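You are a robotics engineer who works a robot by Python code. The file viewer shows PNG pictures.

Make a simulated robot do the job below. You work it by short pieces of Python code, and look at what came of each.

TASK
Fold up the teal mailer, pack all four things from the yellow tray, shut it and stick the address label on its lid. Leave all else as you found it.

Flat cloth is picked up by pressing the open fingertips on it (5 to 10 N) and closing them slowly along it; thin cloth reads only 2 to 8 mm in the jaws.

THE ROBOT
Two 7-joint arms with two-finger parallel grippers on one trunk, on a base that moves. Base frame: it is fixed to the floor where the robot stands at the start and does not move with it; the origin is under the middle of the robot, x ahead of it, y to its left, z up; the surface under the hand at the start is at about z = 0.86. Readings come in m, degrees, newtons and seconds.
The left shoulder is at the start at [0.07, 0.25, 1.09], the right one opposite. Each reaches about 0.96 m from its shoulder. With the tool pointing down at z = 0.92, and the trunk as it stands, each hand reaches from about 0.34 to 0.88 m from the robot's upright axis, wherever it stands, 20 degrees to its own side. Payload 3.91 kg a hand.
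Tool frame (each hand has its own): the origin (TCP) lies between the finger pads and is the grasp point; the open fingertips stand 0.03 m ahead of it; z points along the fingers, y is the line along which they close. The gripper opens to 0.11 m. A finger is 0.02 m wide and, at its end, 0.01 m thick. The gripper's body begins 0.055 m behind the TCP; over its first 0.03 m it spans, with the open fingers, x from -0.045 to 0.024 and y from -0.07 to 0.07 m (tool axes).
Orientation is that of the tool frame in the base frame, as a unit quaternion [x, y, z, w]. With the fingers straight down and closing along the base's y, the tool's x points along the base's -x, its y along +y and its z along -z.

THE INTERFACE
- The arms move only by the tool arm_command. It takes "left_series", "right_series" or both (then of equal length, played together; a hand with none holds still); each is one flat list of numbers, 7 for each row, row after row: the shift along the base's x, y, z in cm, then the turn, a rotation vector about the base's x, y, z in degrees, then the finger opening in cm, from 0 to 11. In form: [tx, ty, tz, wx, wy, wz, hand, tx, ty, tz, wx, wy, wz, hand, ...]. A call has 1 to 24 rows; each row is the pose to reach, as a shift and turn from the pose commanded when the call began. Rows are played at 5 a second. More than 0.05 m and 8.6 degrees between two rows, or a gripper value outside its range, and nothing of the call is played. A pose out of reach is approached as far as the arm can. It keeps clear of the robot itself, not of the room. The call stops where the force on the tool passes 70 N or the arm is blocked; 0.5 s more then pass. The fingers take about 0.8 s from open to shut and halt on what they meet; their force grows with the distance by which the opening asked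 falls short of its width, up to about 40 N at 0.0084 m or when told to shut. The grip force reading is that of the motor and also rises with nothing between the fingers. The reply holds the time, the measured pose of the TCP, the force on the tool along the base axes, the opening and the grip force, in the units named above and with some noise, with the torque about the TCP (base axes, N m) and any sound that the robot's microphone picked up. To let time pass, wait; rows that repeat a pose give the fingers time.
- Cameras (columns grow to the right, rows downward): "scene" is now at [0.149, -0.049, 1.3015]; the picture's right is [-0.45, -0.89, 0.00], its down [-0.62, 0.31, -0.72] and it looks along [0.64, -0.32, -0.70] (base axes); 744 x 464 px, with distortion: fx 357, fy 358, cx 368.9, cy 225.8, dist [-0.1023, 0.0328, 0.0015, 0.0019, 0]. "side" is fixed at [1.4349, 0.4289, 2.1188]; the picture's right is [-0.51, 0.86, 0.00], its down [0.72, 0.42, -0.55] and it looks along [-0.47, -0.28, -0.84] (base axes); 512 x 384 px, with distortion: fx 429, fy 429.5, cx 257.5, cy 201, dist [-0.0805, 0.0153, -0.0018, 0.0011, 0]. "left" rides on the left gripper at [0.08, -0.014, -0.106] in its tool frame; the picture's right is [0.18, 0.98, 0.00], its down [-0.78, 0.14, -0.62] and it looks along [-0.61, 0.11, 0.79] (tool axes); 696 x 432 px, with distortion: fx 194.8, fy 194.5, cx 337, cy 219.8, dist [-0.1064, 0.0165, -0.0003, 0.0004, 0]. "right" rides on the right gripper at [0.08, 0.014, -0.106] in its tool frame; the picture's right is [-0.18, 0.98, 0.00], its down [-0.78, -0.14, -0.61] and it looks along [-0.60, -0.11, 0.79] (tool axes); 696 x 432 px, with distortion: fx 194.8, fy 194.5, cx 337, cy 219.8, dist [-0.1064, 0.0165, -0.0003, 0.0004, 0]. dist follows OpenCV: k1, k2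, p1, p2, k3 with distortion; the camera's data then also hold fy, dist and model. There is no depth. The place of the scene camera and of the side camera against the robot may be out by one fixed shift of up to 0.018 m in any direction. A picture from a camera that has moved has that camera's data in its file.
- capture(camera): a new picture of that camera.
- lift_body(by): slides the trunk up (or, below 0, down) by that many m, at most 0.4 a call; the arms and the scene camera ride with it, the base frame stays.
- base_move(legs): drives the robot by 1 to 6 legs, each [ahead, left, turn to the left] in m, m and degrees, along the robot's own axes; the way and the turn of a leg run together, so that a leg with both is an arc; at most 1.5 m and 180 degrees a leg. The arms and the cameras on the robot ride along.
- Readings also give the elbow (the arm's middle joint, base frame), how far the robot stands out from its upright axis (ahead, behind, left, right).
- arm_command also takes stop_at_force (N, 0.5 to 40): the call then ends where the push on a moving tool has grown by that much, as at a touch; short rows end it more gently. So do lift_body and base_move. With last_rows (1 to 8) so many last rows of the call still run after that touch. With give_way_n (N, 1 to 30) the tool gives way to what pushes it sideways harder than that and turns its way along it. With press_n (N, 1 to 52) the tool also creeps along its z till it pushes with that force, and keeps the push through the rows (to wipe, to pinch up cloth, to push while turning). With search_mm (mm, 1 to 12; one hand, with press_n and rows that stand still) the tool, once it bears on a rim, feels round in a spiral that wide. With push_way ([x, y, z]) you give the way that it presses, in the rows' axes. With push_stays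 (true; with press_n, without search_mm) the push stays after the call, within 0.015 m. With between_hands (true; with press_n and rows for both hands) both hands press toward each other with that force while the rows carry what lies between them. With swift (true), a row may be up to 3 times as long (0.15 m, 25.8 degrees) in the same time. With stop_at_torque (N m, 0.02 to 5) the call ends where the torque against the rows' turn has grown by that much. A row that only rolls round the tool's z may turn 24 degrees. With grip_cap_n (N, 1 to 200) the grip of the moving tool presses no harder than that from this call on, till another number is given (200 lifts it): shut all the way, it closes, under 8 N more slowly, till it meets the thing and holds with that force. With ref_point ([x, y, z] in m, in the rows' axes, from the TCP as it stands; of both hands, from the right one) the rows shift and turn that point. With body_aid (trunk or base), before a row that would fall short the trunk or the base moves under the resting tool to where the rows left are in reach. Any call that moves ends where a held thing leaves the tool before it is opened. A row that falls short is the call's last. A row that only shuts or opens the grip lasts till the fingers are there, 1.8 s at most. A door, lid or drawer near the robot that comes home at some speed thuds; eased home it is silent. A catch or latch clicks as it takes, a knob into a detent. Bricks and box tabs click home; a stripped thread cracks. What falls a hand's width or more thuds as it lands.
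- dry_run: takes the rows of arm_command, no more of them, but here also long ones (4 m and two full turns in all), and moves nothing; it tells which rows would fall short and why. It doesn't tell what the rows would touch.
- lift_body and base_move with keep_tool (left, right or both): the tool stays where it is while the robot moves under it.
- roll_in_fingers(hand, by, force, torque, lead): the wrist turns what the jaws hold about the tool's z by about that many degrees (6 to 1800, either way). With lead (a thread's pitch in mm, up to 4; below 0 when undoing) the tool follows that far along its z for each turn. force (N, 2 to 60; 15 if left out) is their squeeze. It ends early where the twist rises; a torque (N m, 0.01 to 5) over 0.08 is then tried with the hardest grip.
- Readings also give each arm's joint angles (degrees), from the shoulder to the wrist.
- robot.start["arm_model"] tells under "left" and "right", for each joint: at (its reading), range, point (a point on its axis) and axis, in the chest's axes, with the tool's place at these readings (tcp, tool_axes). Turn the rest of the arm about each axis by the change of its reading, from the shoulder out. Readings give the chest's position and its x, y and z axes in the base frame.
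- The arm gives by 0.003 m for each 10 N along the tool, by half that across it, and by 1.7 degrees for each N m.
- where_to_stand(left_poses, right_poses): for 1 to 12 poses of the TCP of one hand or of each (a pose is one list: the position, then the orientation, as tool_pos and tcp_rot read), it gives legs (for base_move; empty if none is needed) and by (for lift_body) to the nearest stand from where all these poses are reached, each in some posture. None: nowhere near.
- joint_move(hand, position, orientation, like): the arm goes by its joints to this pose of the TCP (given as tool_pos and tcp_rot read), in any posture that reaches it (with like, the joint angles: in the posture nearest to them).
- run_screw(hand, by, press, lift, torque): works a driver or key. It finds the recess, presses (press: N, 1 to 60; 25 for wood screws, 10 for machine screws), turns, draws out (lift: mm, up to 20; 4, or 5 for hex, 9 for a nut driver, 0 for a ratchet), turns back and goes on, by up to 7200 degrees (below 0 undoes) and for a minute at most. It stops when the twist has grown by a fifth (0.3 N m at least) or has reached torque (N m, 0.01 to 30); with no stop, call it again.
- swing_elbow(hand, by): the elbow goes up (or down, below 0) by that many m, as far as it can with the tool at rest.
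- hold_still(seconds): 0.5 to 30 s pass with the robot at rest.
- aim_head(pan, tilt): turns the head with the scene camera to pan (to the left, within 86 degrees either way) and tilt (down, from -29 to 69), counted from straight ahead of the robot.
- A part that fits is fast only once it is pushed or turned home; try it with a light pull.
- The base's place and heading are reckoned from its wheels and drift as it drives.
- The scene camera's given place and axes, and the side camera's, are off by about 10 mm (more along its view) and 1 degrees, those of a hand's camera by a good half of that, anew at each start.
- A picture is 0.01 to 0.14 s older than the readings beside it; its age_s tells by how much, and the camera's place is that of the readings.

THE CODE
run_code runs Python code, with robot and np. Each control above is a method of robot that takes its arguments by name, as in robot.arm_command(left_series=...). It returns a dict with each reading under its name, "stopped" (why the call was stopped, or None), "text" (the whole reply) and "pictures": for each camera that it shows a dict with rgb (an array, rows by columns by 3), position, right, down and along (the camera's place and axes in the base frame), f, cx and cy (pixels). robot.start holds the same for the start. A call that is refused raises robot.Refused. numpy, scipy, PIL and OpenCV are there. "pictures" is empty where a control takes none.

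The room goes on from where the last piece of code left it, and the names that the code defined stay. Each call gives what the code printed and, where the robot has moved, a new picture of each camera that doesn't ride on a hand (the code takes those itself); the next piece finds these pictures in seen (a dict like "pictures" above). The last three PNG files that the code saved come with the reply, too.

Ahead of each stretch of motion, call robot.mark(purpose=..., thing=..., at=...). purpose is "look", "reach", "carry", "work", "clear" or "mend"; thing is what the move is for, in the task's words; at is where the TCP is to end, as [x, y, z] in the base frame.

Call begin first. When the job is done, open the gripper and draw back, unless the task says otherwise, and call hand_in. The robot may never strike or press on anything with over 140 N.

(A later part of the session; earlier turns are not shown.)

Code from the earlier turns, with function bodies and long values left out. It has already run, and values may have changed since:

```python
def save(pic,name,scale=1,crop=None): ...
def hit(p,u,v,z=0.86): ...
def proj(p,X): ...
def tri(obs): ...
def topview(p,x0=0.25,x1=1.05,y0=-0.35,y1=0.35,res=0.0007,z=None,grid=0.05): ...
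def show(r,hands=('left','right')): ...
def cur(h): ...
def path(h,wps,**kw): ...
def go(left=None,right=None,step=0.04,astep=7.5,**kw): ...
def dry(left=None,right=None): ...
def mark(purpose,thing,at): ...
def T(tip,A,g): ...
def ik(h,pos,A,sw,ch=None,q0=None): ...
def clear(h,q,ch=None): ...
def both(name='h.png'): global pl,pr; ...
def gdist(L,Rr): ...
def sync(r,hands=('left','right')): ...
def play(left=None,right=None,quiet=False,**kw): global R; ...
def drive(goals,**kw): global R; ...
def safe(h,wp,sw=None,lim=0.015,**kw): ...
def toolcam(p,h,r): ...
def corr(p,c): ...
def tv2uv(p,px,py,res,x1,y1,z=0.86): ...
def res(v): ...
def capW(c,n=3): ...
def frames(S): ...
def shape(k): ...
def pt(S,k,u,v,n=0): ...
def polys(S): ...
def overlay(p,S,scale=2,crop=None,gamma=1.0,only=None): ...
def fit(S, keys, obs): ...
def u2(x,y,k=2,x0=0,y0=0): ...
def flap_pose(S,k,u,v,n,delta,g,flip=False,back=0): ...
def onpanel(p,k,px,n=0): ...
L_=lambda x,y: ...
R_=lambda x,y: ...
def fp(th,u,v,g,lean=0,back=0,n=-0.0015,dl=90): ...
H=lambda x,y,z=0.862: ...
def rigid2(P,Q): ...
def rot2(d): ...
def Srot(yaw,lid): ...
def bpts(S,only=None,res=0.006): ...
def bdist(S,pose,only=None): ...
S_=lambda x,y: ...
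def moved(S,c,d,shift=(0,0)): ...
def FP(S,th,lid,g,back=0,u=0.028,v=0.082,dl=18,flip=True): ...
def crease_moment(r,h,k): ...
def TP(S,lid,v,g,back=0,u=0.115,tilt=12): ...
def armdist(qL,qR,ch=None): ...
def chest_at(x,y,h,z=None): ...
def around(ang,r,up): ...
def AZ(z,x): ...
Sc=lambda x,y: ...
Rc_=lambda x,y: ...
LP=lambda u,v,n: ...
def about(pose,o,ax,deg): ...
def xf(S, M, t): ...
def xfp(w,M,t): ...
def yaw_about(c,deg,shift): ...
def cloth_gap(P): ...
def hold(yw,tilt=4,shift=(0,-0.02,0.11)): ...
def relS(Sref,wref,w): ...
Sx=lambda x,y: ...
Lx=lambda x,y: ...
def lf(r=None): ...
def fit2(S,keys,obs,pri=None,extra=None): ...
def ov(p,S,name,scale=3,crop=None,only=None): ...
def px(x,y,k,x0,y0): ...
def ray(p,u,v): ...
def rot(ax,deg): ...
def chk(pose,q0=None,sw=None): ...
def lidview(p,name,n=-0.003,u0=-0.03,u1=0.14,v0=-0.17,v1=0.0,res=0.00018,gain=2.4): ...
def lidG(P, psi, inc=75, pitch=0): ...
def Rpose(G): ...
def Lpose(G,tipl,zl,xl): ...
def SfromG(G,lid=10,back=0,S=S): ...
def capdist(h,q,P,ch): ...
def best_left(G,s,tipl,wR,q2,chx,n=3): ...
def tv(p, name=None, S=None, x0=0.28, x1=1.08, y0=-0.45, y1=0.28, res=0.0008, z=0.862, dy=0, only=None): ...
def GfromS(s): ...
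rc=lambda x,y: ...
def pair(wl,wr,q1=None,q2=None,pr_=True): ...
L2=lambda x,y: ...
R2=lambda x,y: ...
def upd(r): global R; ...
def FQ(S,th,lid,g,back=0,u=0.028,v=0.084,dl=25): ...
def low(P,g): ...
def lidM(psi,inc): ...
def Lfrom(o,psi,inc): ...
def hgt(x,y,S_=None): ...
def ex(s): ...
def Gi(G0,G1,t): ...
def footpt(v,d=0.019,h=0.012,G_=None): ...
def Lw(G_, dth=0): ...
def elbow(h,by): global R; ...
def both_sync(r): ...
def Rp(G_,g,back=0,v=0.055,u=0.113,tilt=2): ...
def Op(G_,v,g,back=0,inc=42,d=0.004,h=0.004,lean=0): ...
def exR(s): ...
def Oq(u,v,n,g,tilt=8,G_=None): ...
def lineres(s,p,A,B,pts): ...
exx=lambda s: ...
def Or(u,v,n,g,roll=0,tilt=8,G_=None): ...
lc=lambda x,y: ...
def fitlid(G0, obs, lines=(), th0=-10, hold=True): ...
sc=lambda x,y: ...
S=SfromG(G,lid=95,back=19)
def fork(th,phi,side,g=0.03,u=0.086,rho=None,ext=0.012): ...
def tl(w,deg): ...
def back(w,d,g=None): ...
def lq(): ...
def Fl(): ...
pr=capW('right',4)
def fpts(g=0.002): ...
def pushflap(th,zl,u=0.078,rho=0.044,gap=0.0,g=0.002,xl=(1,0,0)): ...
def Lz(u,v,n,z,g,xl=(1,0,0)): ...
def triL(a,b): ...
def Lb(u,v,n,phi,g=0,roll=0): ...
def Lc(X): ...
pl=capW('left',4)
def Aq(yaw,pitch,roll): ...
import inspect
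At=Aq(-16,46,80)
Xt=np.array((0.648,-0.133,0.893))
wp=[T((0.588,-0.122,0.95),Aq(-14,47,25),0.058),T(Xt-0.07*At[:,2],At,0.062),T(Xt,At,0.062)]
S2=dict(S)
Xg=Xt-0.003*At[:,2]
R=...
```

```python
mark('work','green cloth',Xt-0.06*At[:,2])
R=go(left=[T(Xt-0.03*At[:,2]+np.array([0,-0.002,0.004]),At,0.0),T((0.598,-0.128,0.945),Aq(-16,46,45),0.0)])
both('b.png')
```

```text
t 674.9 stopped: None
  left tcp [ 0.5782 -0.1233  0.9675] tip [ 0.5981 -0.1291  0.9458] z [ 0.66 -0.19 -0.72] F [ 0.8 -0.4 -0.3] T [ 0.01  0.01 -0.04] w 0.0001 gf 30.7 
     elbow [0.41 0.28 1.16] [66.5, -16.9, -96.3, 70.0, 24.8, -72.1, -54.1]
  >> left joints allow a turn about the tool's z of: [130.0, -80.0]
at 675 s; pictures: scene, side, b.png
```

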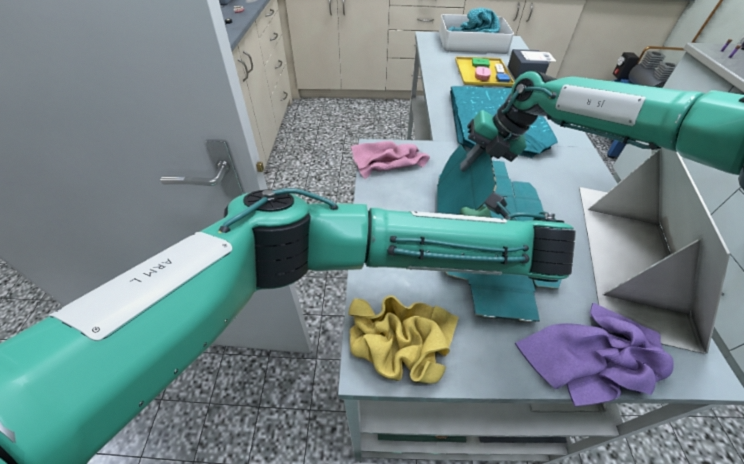

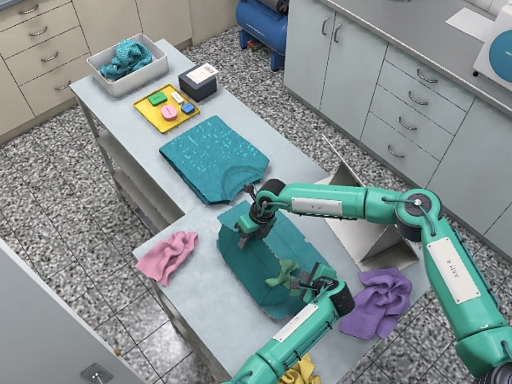

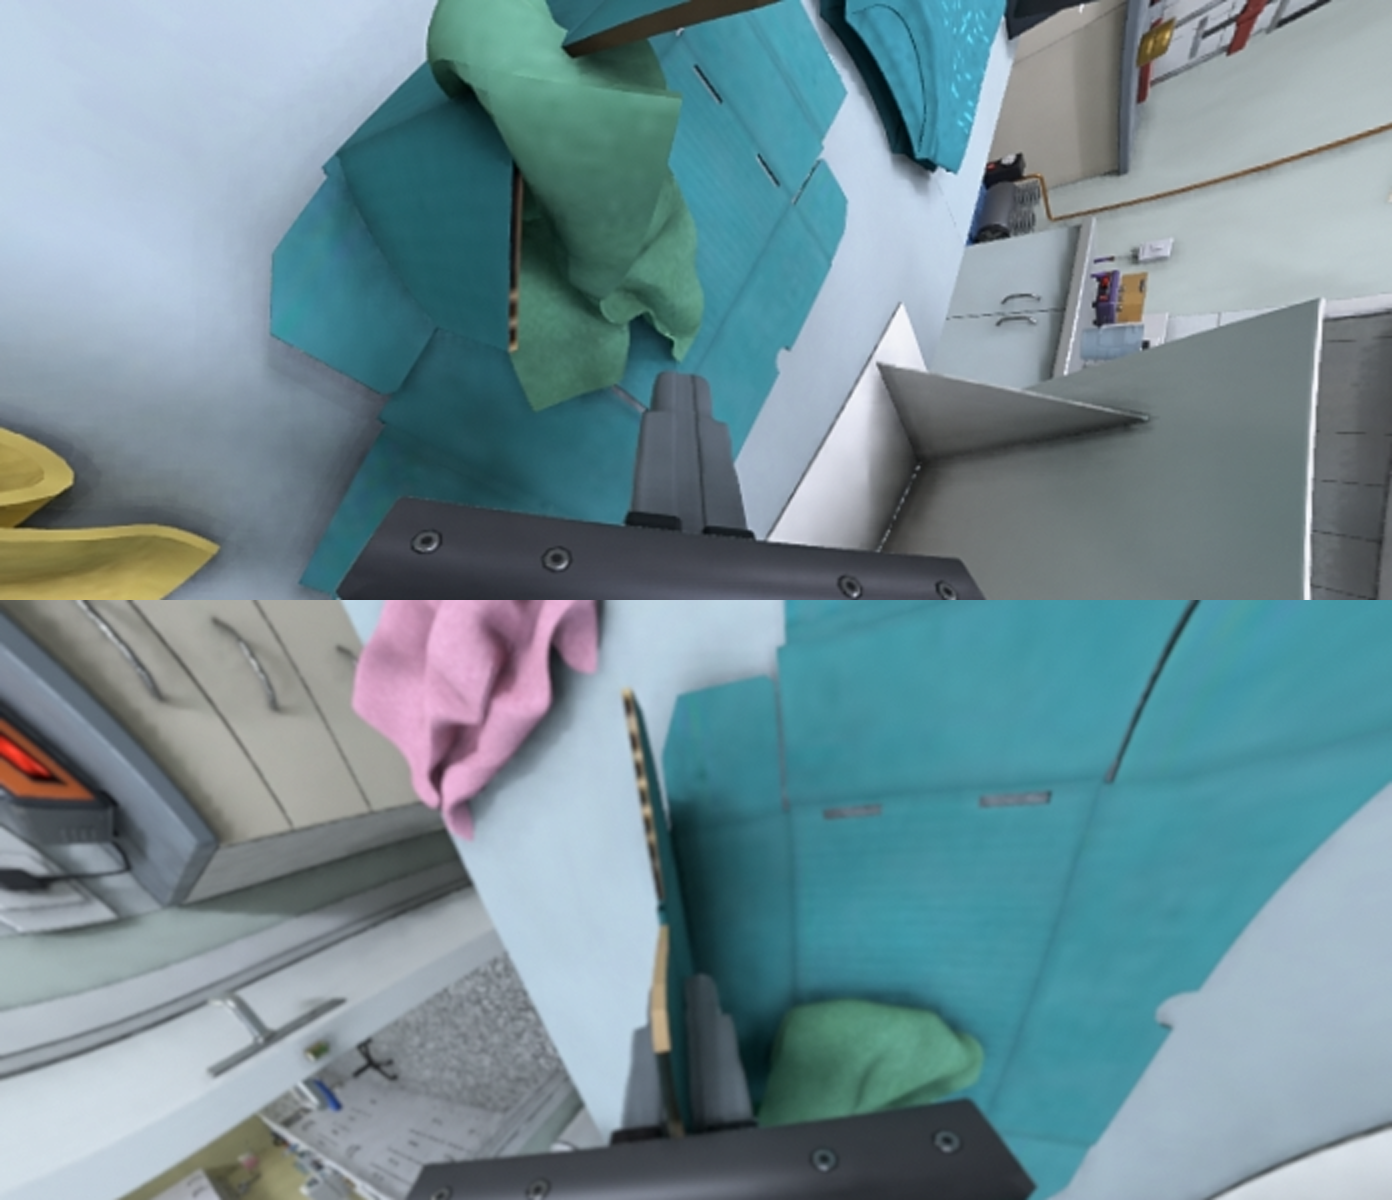

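```python
PH=[]
PH.append((pl,pr))
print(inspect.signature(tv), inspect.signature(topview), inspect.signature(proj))
save(pl,'a.png',5,(200,0,400,230))
save(pr,'b.png',6,(330,240,520,370))
pd=capW('side',3); save(pd,'c.png',8,(250,240,350,320))
for uv in [(340,179),(351,150),(335,90),(313,160),(303,152),(268,205),(312,190),(340,48)]:
    print(uv,[hit(pl,uv[0],uv[1],z).round(3) for z in (0.865,0.89,0.92)])
```

```text
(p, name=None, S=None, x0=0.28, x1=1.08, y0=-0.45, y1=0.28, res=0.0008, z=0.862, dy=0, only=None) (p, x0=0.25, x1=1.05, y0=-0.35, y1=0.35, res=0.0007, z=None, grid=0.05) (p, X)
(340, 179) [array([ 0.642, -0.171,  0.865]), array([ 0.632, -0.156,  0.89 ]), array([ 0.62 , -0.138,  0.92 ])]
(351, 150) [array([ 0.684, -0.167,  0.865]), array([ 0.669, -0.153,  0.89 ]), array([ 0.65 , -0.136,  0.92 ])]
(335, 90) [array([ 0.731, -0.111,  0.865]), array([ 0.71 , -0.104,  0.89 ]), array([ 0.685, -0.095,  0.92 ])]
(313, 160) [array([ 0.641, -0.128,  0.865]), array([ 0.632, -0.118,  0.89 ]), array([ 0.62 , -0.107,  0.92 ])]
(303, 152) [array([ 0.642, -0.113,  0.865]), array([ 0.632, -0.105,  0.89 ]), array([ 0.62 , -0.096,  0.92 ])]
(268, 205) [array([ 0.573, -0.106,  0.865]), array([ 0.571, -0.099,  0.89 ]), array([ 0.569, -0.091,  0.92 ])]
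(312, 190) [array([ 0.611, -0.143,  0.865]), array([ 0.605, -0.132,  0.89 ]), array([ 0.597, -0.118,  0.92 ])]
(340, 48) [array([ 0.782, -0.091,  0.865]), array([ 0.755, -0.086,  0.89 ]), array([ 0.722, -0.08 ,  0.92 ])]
at 675 s; pictures: a.png, b.png, c.png
```

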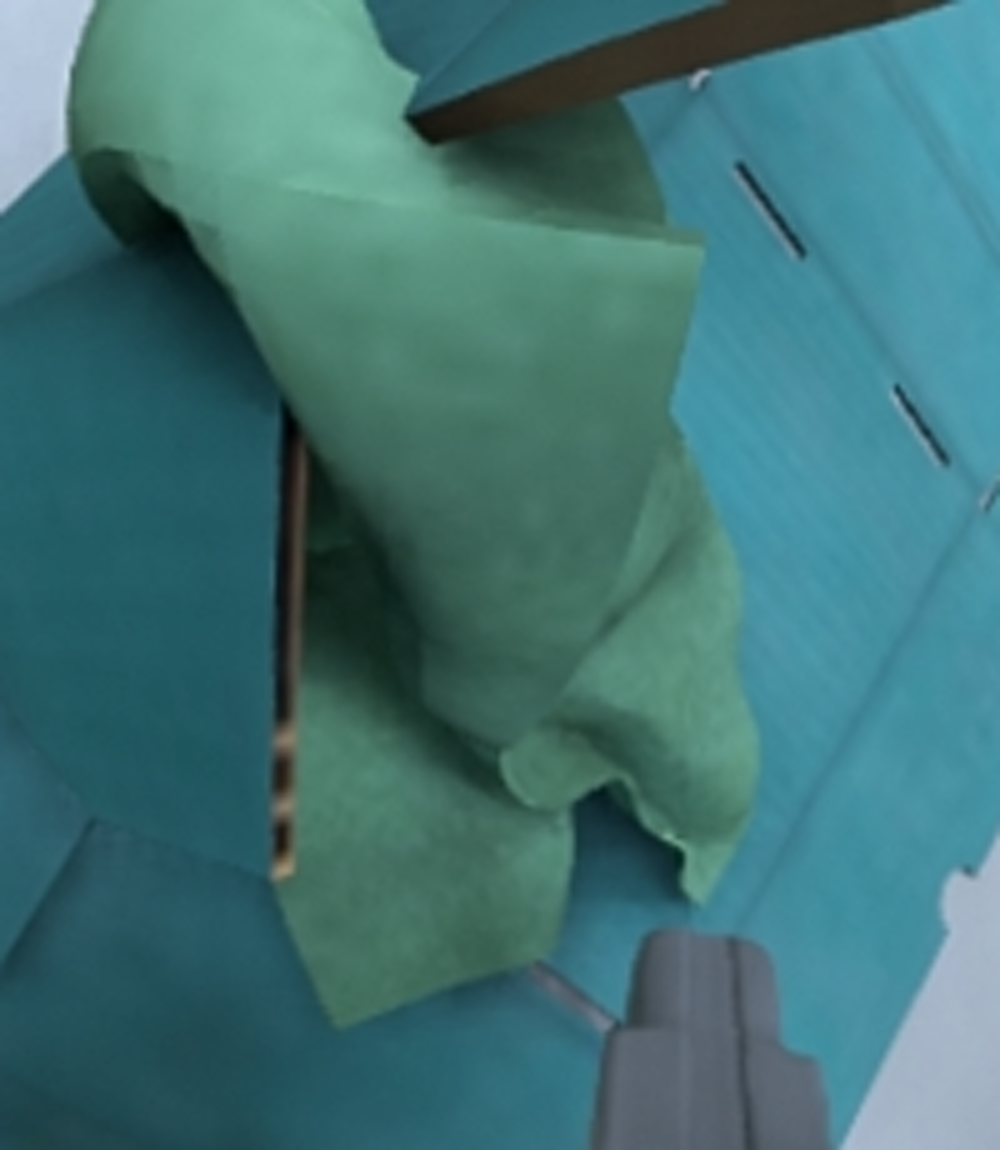

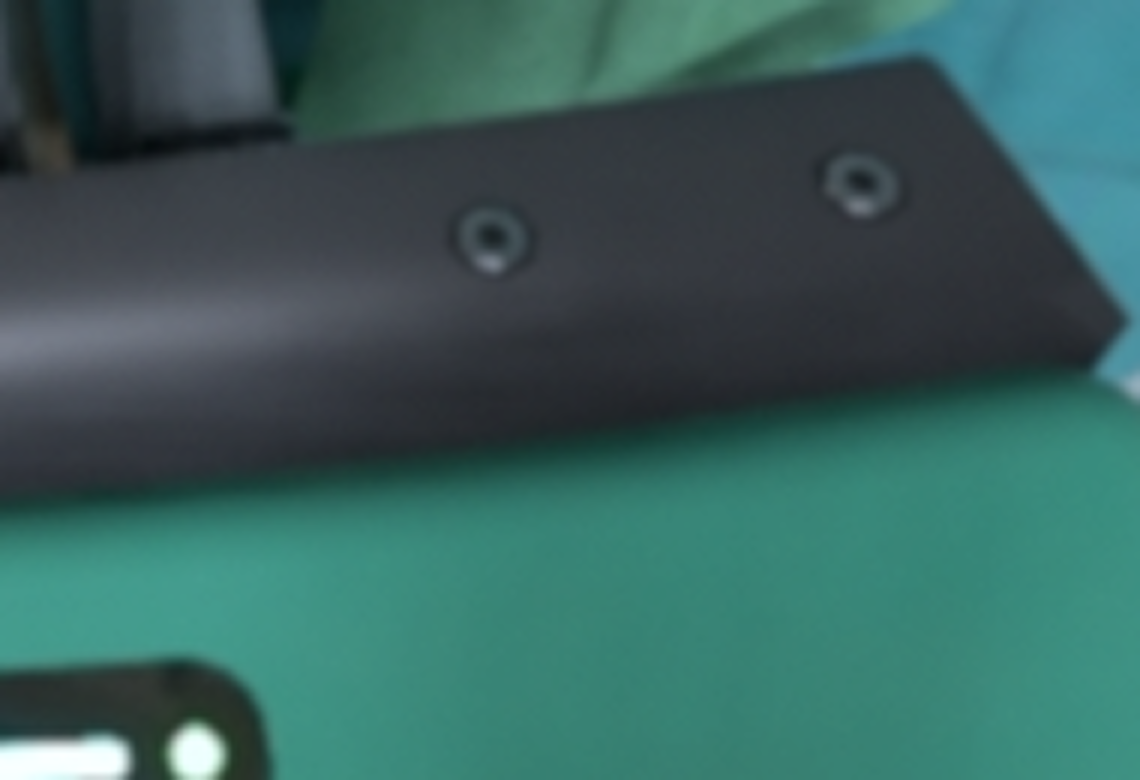

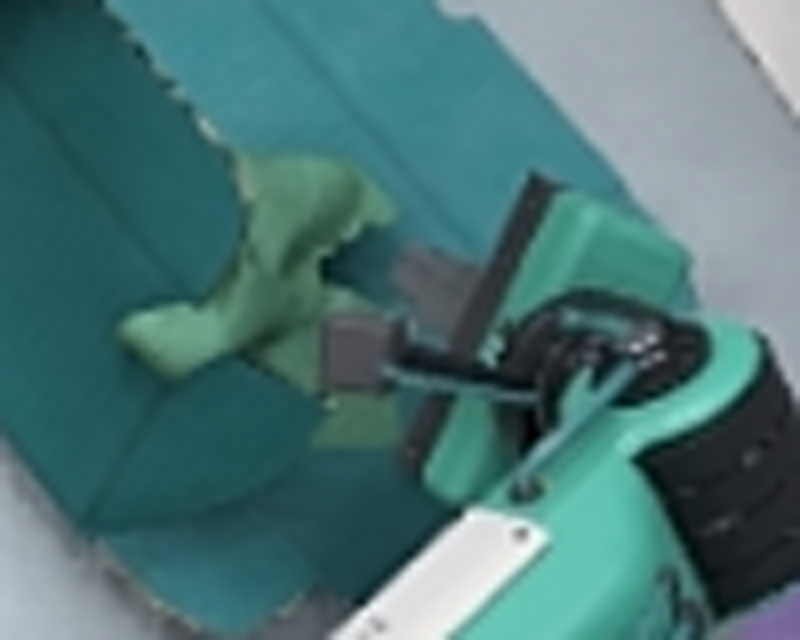

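```python
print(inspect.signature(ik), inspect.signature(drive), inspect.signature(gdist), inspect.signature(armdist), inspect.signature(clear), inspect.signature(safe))
print(R.keys())
for (yaw,pit,roll,X,g) in [(-10,65,0,(0.665,-0.135,0.866),0.085),(-20,65,-15,(0.665,-0.135,0.866),0.085),(-10,75,-10,(0.665,-0.135,0.866),0.085),(0,80,-60,(0.665,-0.135,0.866),0.09)]:
    A=Aq(yaw,pit,roll); w=T(X,A,g)
    print(yaw,pit,roll,A[:,1].round(2),[ (k,bdist(S,w,only=[k])[0]) for k in ['lid','dustN','tuck']])
    dry(left=path('left',[T(np.array(X)-0.07*A[:,2],A,g),w]))
```

```text
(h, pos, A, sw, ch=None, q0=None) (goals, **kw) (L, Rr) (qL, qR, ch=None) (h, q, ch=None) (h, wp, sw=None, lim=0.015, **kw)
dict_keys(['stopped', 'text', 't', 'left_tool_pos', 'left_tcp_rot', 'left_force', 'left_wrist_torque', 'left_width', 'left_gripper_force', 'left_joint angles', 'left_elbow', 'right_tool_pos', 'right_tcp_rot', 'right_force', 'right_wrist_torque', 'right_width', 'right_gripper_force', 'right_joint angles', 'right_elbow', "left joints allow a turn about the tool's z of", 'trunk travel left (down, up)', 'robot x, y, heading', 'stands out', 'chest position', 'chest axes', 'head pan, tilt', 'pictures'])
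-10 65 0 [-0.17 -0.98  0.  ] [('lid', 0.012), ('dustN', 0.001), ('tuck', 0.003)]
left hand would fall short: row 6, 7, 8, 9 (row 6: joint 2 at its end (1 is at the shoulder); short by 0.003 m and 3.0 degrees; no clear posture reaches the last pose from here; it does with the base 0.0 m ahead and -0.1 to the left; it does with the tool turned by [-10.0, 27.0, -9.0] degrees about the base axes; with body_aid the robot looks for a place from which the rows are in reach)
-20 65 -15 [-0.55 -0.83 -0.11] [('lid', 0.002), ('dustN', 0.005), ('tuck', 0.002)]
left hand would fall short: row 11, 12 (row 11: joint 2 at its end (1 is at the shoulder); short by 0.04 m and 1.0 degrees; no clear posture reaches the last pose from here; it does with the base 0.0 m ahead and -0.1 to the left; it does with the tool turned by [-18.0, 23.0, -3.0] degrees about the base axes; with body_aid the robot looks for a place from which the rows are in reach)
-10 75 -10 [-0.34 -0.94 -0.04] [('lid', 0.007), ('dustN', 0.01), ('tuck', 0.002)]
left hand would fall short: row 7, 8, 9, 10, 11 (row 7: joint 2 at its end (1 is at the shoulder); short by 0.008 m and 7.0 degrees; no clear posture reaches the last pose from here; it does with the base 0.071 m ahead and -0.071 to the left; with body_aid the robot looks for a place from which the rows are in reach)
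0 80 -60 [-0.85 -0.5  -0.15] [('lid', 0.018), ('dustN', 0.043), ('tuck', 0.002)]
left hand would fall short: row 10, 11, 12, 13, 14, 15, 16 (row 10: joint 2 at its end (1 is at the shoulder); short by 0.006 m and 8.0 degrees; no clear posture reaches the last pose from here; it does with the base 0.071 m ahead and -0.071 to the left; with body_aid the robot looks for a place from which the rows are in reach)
at 675 s; pictures: scene, side
```

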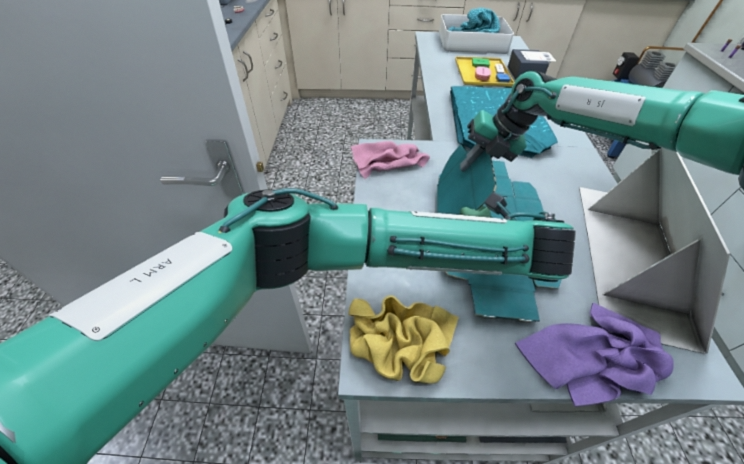

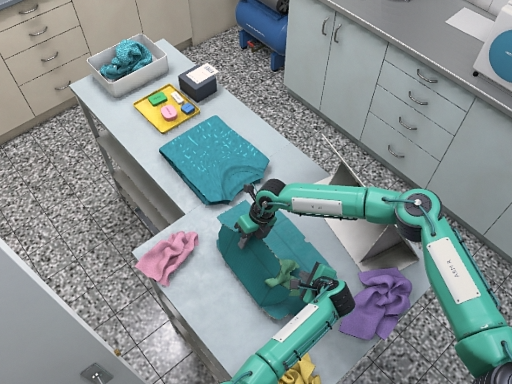

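```python
print(R['robot x, y, heading'],R['stands out'])
mark('reach','green cloth',(0.578,-0.123,0.9675))
R=robot.base_move(legs=[[-0.006,-0.15,0]],keep_tool='both')
print(R['text'][:1500])
show(R,['left','right'])
```

```text
[1.3489, 0.7683, -105.6] [0.85, 0.29, 0.322, 0.541]
t: 678.5
left_tool_pos: [0.9106, 0.3044, 0.9661]
left_tcp_rot: [0.715, -0.592, 0.035, 0.37]
left_force: [-0.4, 0.5, -1.0]
left_wrist_torque: [0.03, 0.0, -0.03]
left_width: 0.0001
left_gripper_force: 30.8
left_joint angles: [68.1, 4.9, -97.1, 94.8, 23.4, -74.3, -51.8]
left_elbow: [1.3431, 0.3191, 1.1576]
right_tool_pos: [0.9158, 0.1035, 1.004]
right_tcp_rot: [-0.532, 0.818, -0.195, 0.098]
right_force: [-0.3, -0.8, 1.6]
right_wrist_torque: [-0.01, 0.03, -0.02]
right_width: 0.0021
right_gripper_force: 40.0
right_joint angles: [88.4, 20.1, -109.4, 60.3, -62.8, 52.5, 38.3]
right_elbow: [0.726, 0.4834, 1.2914]
trunk travel left (down, up): [-0.744, 0.196]
robot x, y, heading: [1.2082, 0.8166, -105.9]
stands out: [0.855, 0.29, 0.322, 0.455]
chest position: [1.2045, 0.8095, 1.3079]
chest axes: [[-0.2737, -0.9618, -0.0045], [0.9618, -0.2738, 0.0005], [-0.0018, -0.0042, 1.0]]
head pan, tilt: [0.0, 50.0]
t 678.5 stopped: None
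  left tcp [ 0.5771 -0.1217  0.9661] tip [ 0.5969 -0.1275  0.9444] z [ 0.66 -0.19 -0.72] F [-0.4 -0.5 -1. ] T [-0.01  0.03 -0.03] w 0.0001 gf 30.8 
     elbow [0.43 0.29 1.16] [68.1, 4.9, -97.1, 94.8, 23.4, -74.3, -51.8]
  right tcp [ 0.7665 -0.0547  1.004 ] tip [ 0.7692 -0.0422  0.9769] z [ 0.09  0.42 -0.9 ] F [ 0.9 -0.   1.6] T [-0.03 -0.02 -0.02] w 0.0021 gf 40.0 
     elbow [ 0.46 -0.35  1.29] [88.4, 20.1, -109.4, 60.3, -62.8, 52.5, 38.3]
at 679 s; pictures: scene, side
```

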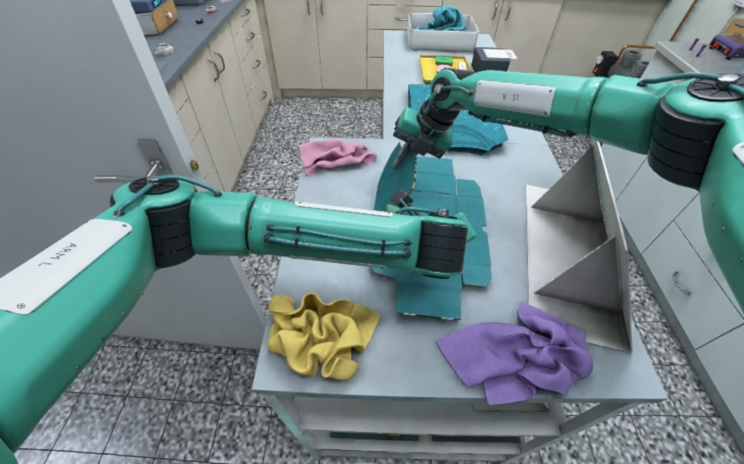

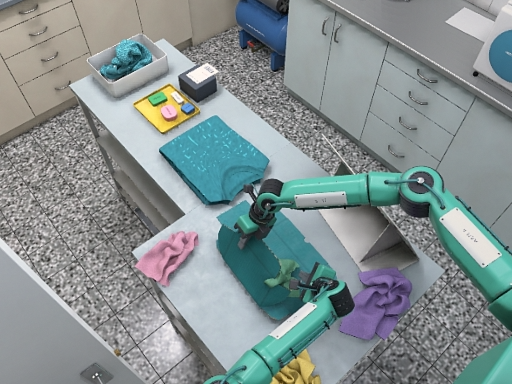

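```python
sync(R)
wr=cur('right')
for (yaw,pit,roll,X,g) in [(10,50,0,(0.668,-0.132,0.866),0.08),(20,50,0,(0.668,-0.132,0.866),0.08),(25,45,0,(0.668,-0.132,0.866),0.08),(30,55,0,(0.668,-0.132,0.866),0.08),(40,55,0,(0.668,-0.13,0.866),0.08),(20,60,0,(0.668,-0.132,0.866),0.08)]:
    A=Aq(yaw,pit,roll); w=T(X,A,g)
    print(yaw,pit,roll,A[:,1].round(2),[ (k,bdist(S,w,only=[k])[0]) for k in ['lid','dustN','tuck']],gdist(w,wr))
    dry(left=path('left',[T(np.array(X)+np.array([-0.03,-0.01,0.07]),A,g),w]))
```

```text
10 50 0 [ 0.17 -0.98  0.  ] [('lid', 0.037), ('dustN', 0.009), ('tuck', 0.038)] 0.042
every row is in reach
20 50 0 [ 0.34 -0.94 -0.  ] [('lid', 0.05), ('dustN', 0.02), ('tuck', 0.043)] 0.039
every row is in reach
25 45 0 [ 0.42 -0.91  0.  ] [('lid', 0.066), ('dustN', 0.027), ('tuck', 0.052)] 0.05
every row is in reach
30 55 0 [ 0.5  -0.87  0.  ] [('lid', 0.055), ('dustN', 0.032), ('tuck', 0.039)] 0.022
every row is in reach
40 55 0 [ 0.64 -0.77  0.  ] [('lid', 0.059), ('dustN', 0.037), ('tuck', 0.039)] 0.016
every row is in reach
20 60 0 [ 0.34 -0.94  0.  ] [('lid', 0.036), ('dustN', 0.02), ('tuck', 0.03)] 0.013
every row is in reach
at 679 s; pictures: scene, side
```

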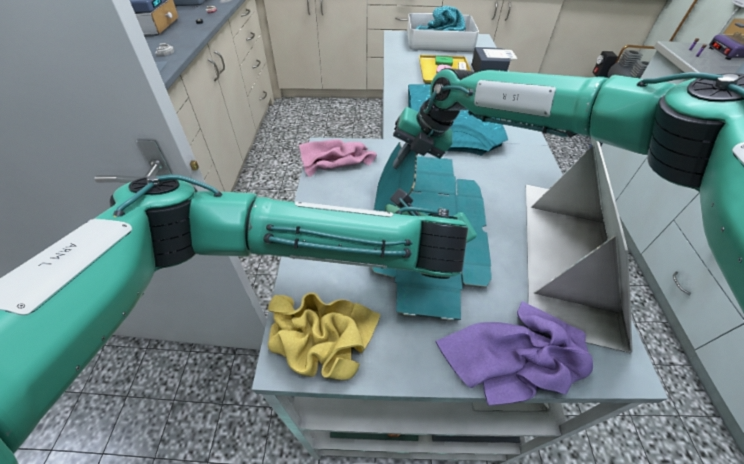

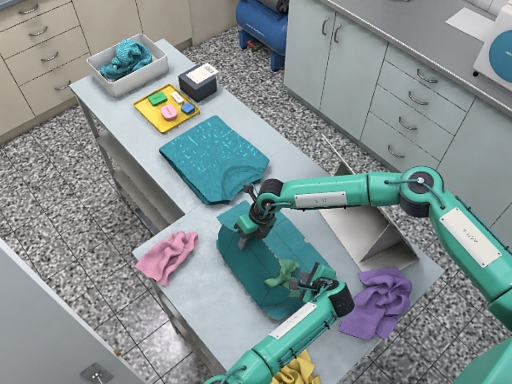

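```python
A=Aq(20,50,0); Xg=np.array((0.668,-0.132,0.869))
w1=T((0.625,-0.15,0.925),A,0.088)
for w in path('left',[w1,T(Xg,A,0.088)]):
    print([bdist(S,w,only=[k])[0] for k in ['lid','dustN','tuck']],gdist(w,wr),end=';')
mark('reach','green cloth',Xg-0.03*A[:,2])
R=go(left=[w1])
both('b.png'); PH.append((pl,pr))
```

```text
[0.074, 0.035, 0.051] 0.094;[0.071, 0.034, 0.046] 0.081;[0.069, 0.033, 0.046] 0.068;[0.071, 0.034, 0.056] 0.063;[0.066, 0.034, 0.055] 0.06;[0.055, 0.023, 0.042] 0.046;[0.049, 0.021, 0.042] 0.038;t 680.0 stopped: None
  left tcp [ 0.6069 -0.1553  0.9491] tip [ 0.625  -0.1486  0.9262] z [ 0.61  0.22 -0.76] F [0.6 0.5 0.2] T [0.02 0.02 0.  ] w 0.0882 gf 0.1 
     elbow [0.43 0.16 1.19] [72.0, -13.2, -102.0, 69.3, 36.9, -88.8, -70.9]
  >> left joints allow a turn about the tool's z of: [110.0, -170.0]
at 680 s; pictures: scene, side, b.png
```

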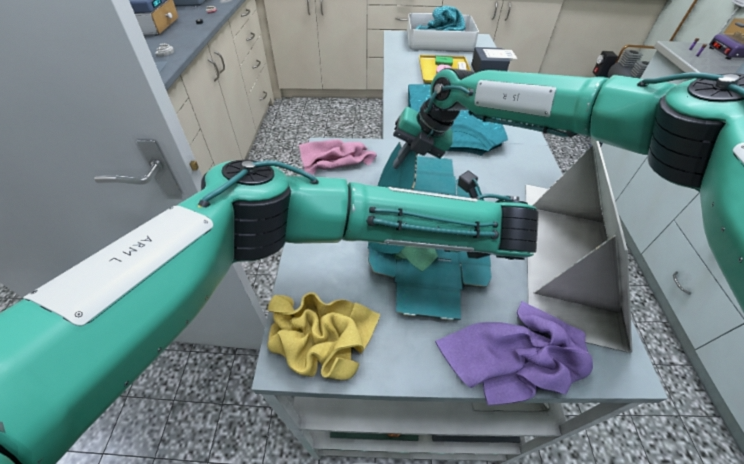

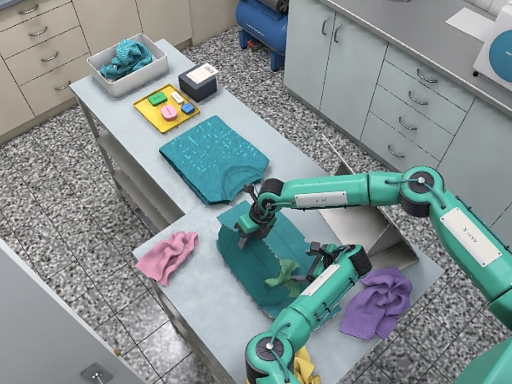

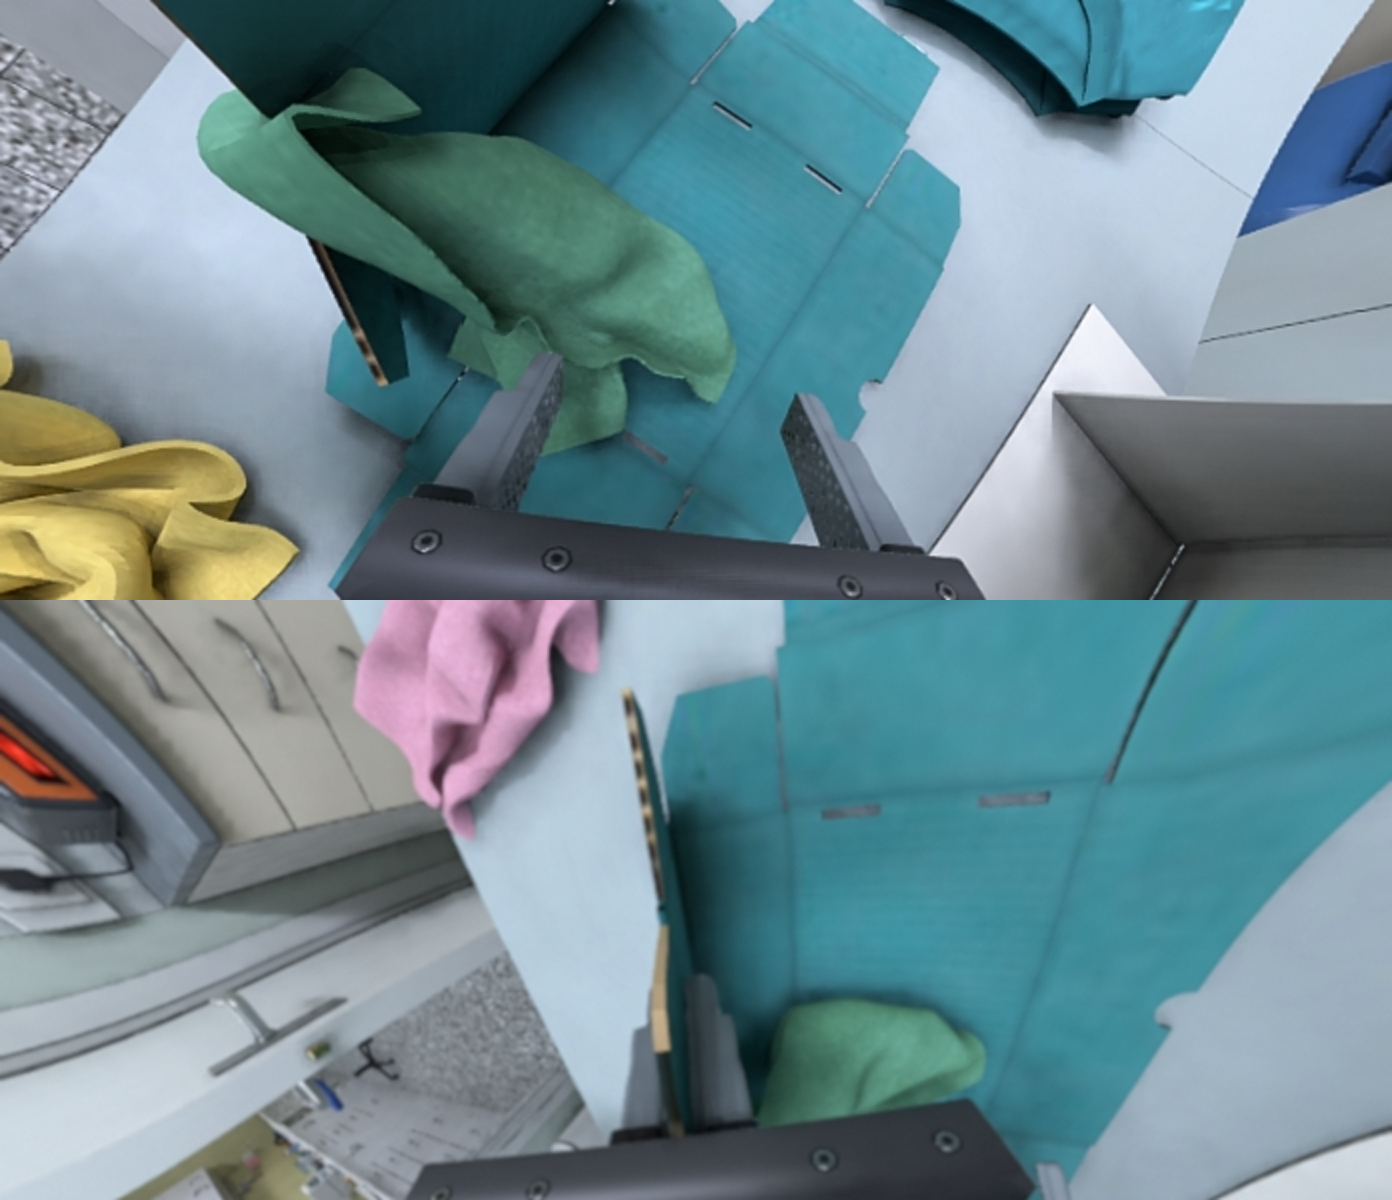

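```python
p0=PH[-2][0]; p1=PH[-1][0]
print(tri([(p0,339.5,180),(p1,356.5,200.5)]))
print(tri([(p0,322,156),(p1,315,179)]))
print(tri([(p0,340.5,49),(p1,142,57)]))
from PIL import Image, ImageDraw
def mk(p,pts,name,scale=2,crop=None):
    im=Image.fromarray(p['rgb']); 
    x0,y0=(0,0) if crop is None else crop[:2]
    if crop is not None: im=im.crop(crop)
    im=im.resize((int(im.width*scale),int(im.height*scale)),Image.BICUBIC); d=ImageDraw.Draw(im)
    for i,X in enumerate(pts):
        u,v=np.ravel(proj(p,np.array(X,float)))[:2]; u=(u+0.5-x0)*scale; v=(v+0.5-y0)*scale
        d.ellipse([u-3,v-3,u+3,v+3],outline=(255,0,0)); d.text((u+5,v-5),str(i),fill=(255,0,0))
    im.save(name)
mk(p1,[Xg+s*0.044*A[:,1]+np.array([0,0,dz]) for s in(-1,0,1) for dz in (0,0.03)],'a.png',3,(100,0,500,280))
```

```text
(array([ 0.6427, -0.1726,  0.8616]), [0.00041794697170839017, 0.0004179469717084156])
(array([ 0.6369, -0.1238,  0.8942]), [0.00209146737461183, 0.0020914673746116304])
(array([ 0.6205, -0.0625,  1.0111]), [0.0012637368748897569, 0.0012637368748895702])
at 680 s; pictures: a.png
```

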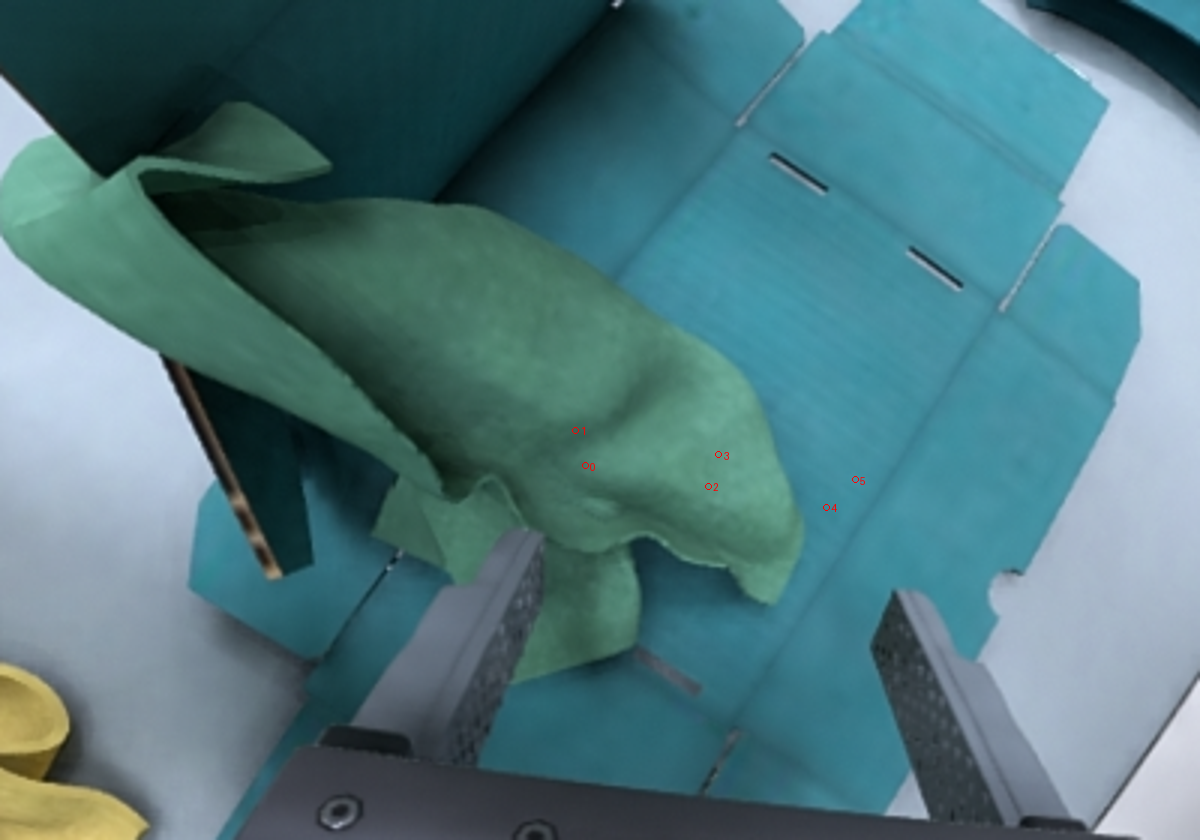

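```python
Xg=np.array((0.672,-0.139,0.864))
R=go(left=[T((0.660,-0.142,0.918),A,0.074),T((0.67,-0.14,0.885),A,0.072)])
R=go(left=[T(Xg,A,0.072)],stop_at_force=5)
if R['stopped']: sync(R)
both('a.png')
w=cur('left'); print(w[0] if isinstance(w,(tuple,list)) else w)
```

```text
t 680.9 stopped: None
  left tcp [ 0.652 -0.148  0.909] tip [ 0.6701 -0.1414  0.886 ] z [ 0.6   0.22 -0.77] F [ 0.2 -0.   0.3] T [-0.02 -0.01  0.01] w 0.0717 gf 0.0 
     elbow [0.42 0.15 1.17] [69.0, -14.7, -102.8, 57.6, 35.4, -80.0, -75.4]
  >> left joints allow a turn about the tool's z of: [100.0, -180.0]
t 682.3 stopped: stopped in row 1 (left hand): the force on the tool changed by as much as was asked; the commanded pose now lies on the row's line, as far along as the tool got
  left tcp [ 0.6522 -0.1454  0.8946] tip [ 0.6703 -0.1388  0.8716] z [ 0.6   0.22 -0.77] F [-0.8 -0.6  2.2] T [ 0.08  0.04 -0.02] w 0.0717 gf 0.1 
     elbow [0.41 0.14 1.16] [67.8, -15.0, -103.4, 55.9, 34.7, -78.7, -76.1]
  >> left joints allow a turn about the tool's z of: [100.0, -180.0]
  >> stopped in row 1 (left hand): the force on the tool changed by as much as was asked; the commanded pose now lies on the row's line, as far along as the tool got
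[ 0.6522 -0.1454  0.8946]
at 682 s; pictures: scene, side, a.png
```

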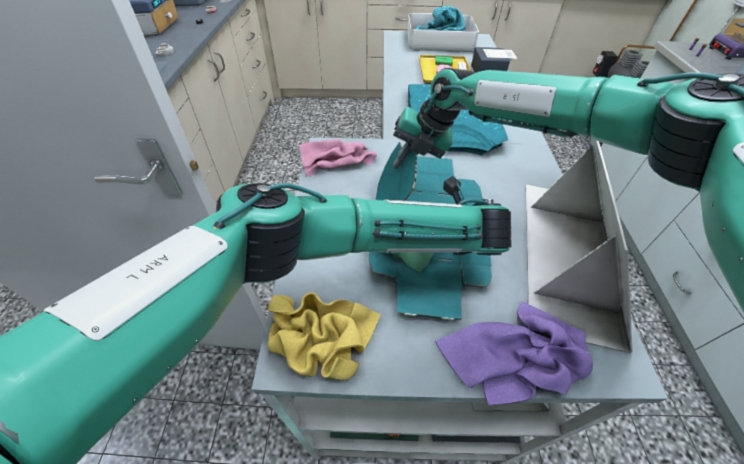

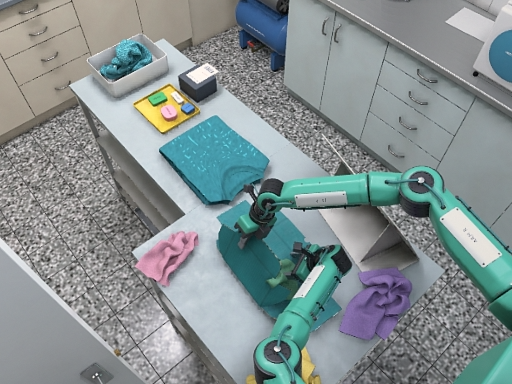

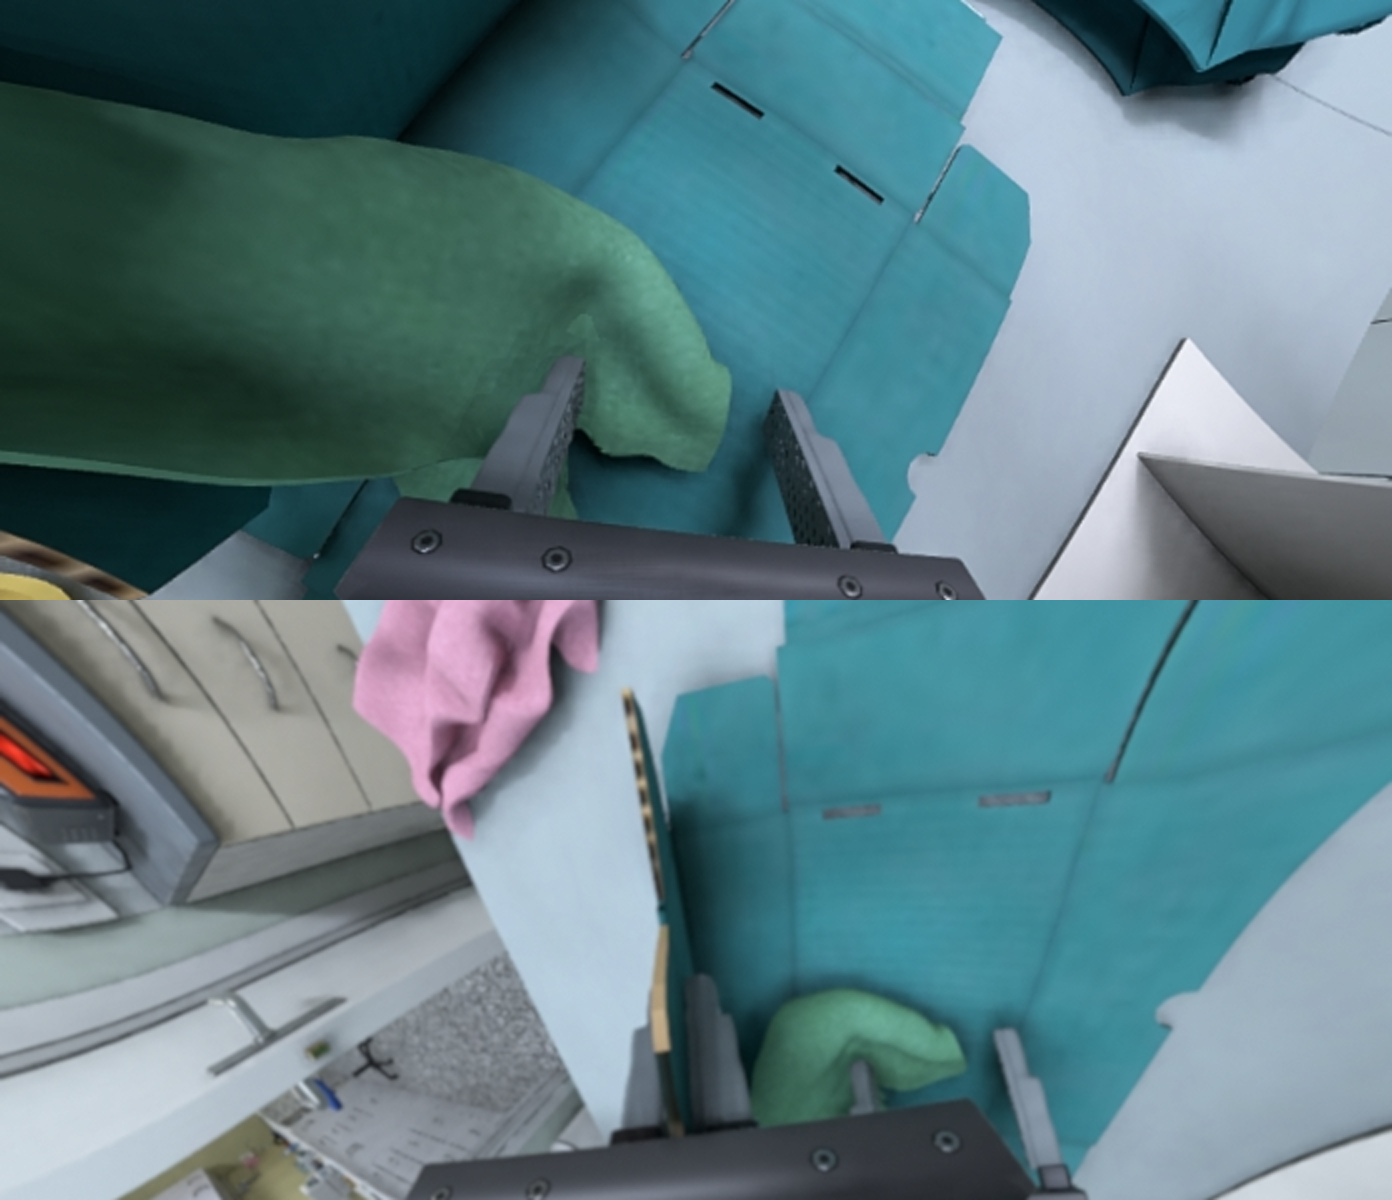

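```python
X0=np.array([0.6703,-0.1388,0.8716])
wp=[T(X0-0.022*f*A[:,1],A,0.072*(1-f)) for f in (0.2,0.4,0.6,0.8,0.95,1.0)]
R=play(left=wp+[wp[-1]])
both('a.png')
```

```text
t 684.0 stopped: None
  left tcp [ 0.6448 -0.1253  0.8943] tip [ 0.663  -0.1187  0.8714] z [ 0.61  0.22 -0.76] F [-0.8 -0.9 -0.5] T [ 0.   -0.01  0.02] w 0.0032 gf 17.5 
     elbow [0.42 0.17 1.16] [68.2, -11.4, -103.6, 61.9, 33.8, -80.5, -73.7]
  >> left joints allow a turn about the tool's z of: [110.0, -190.0]
at 684 s; pictures: scene, side, a.png
```

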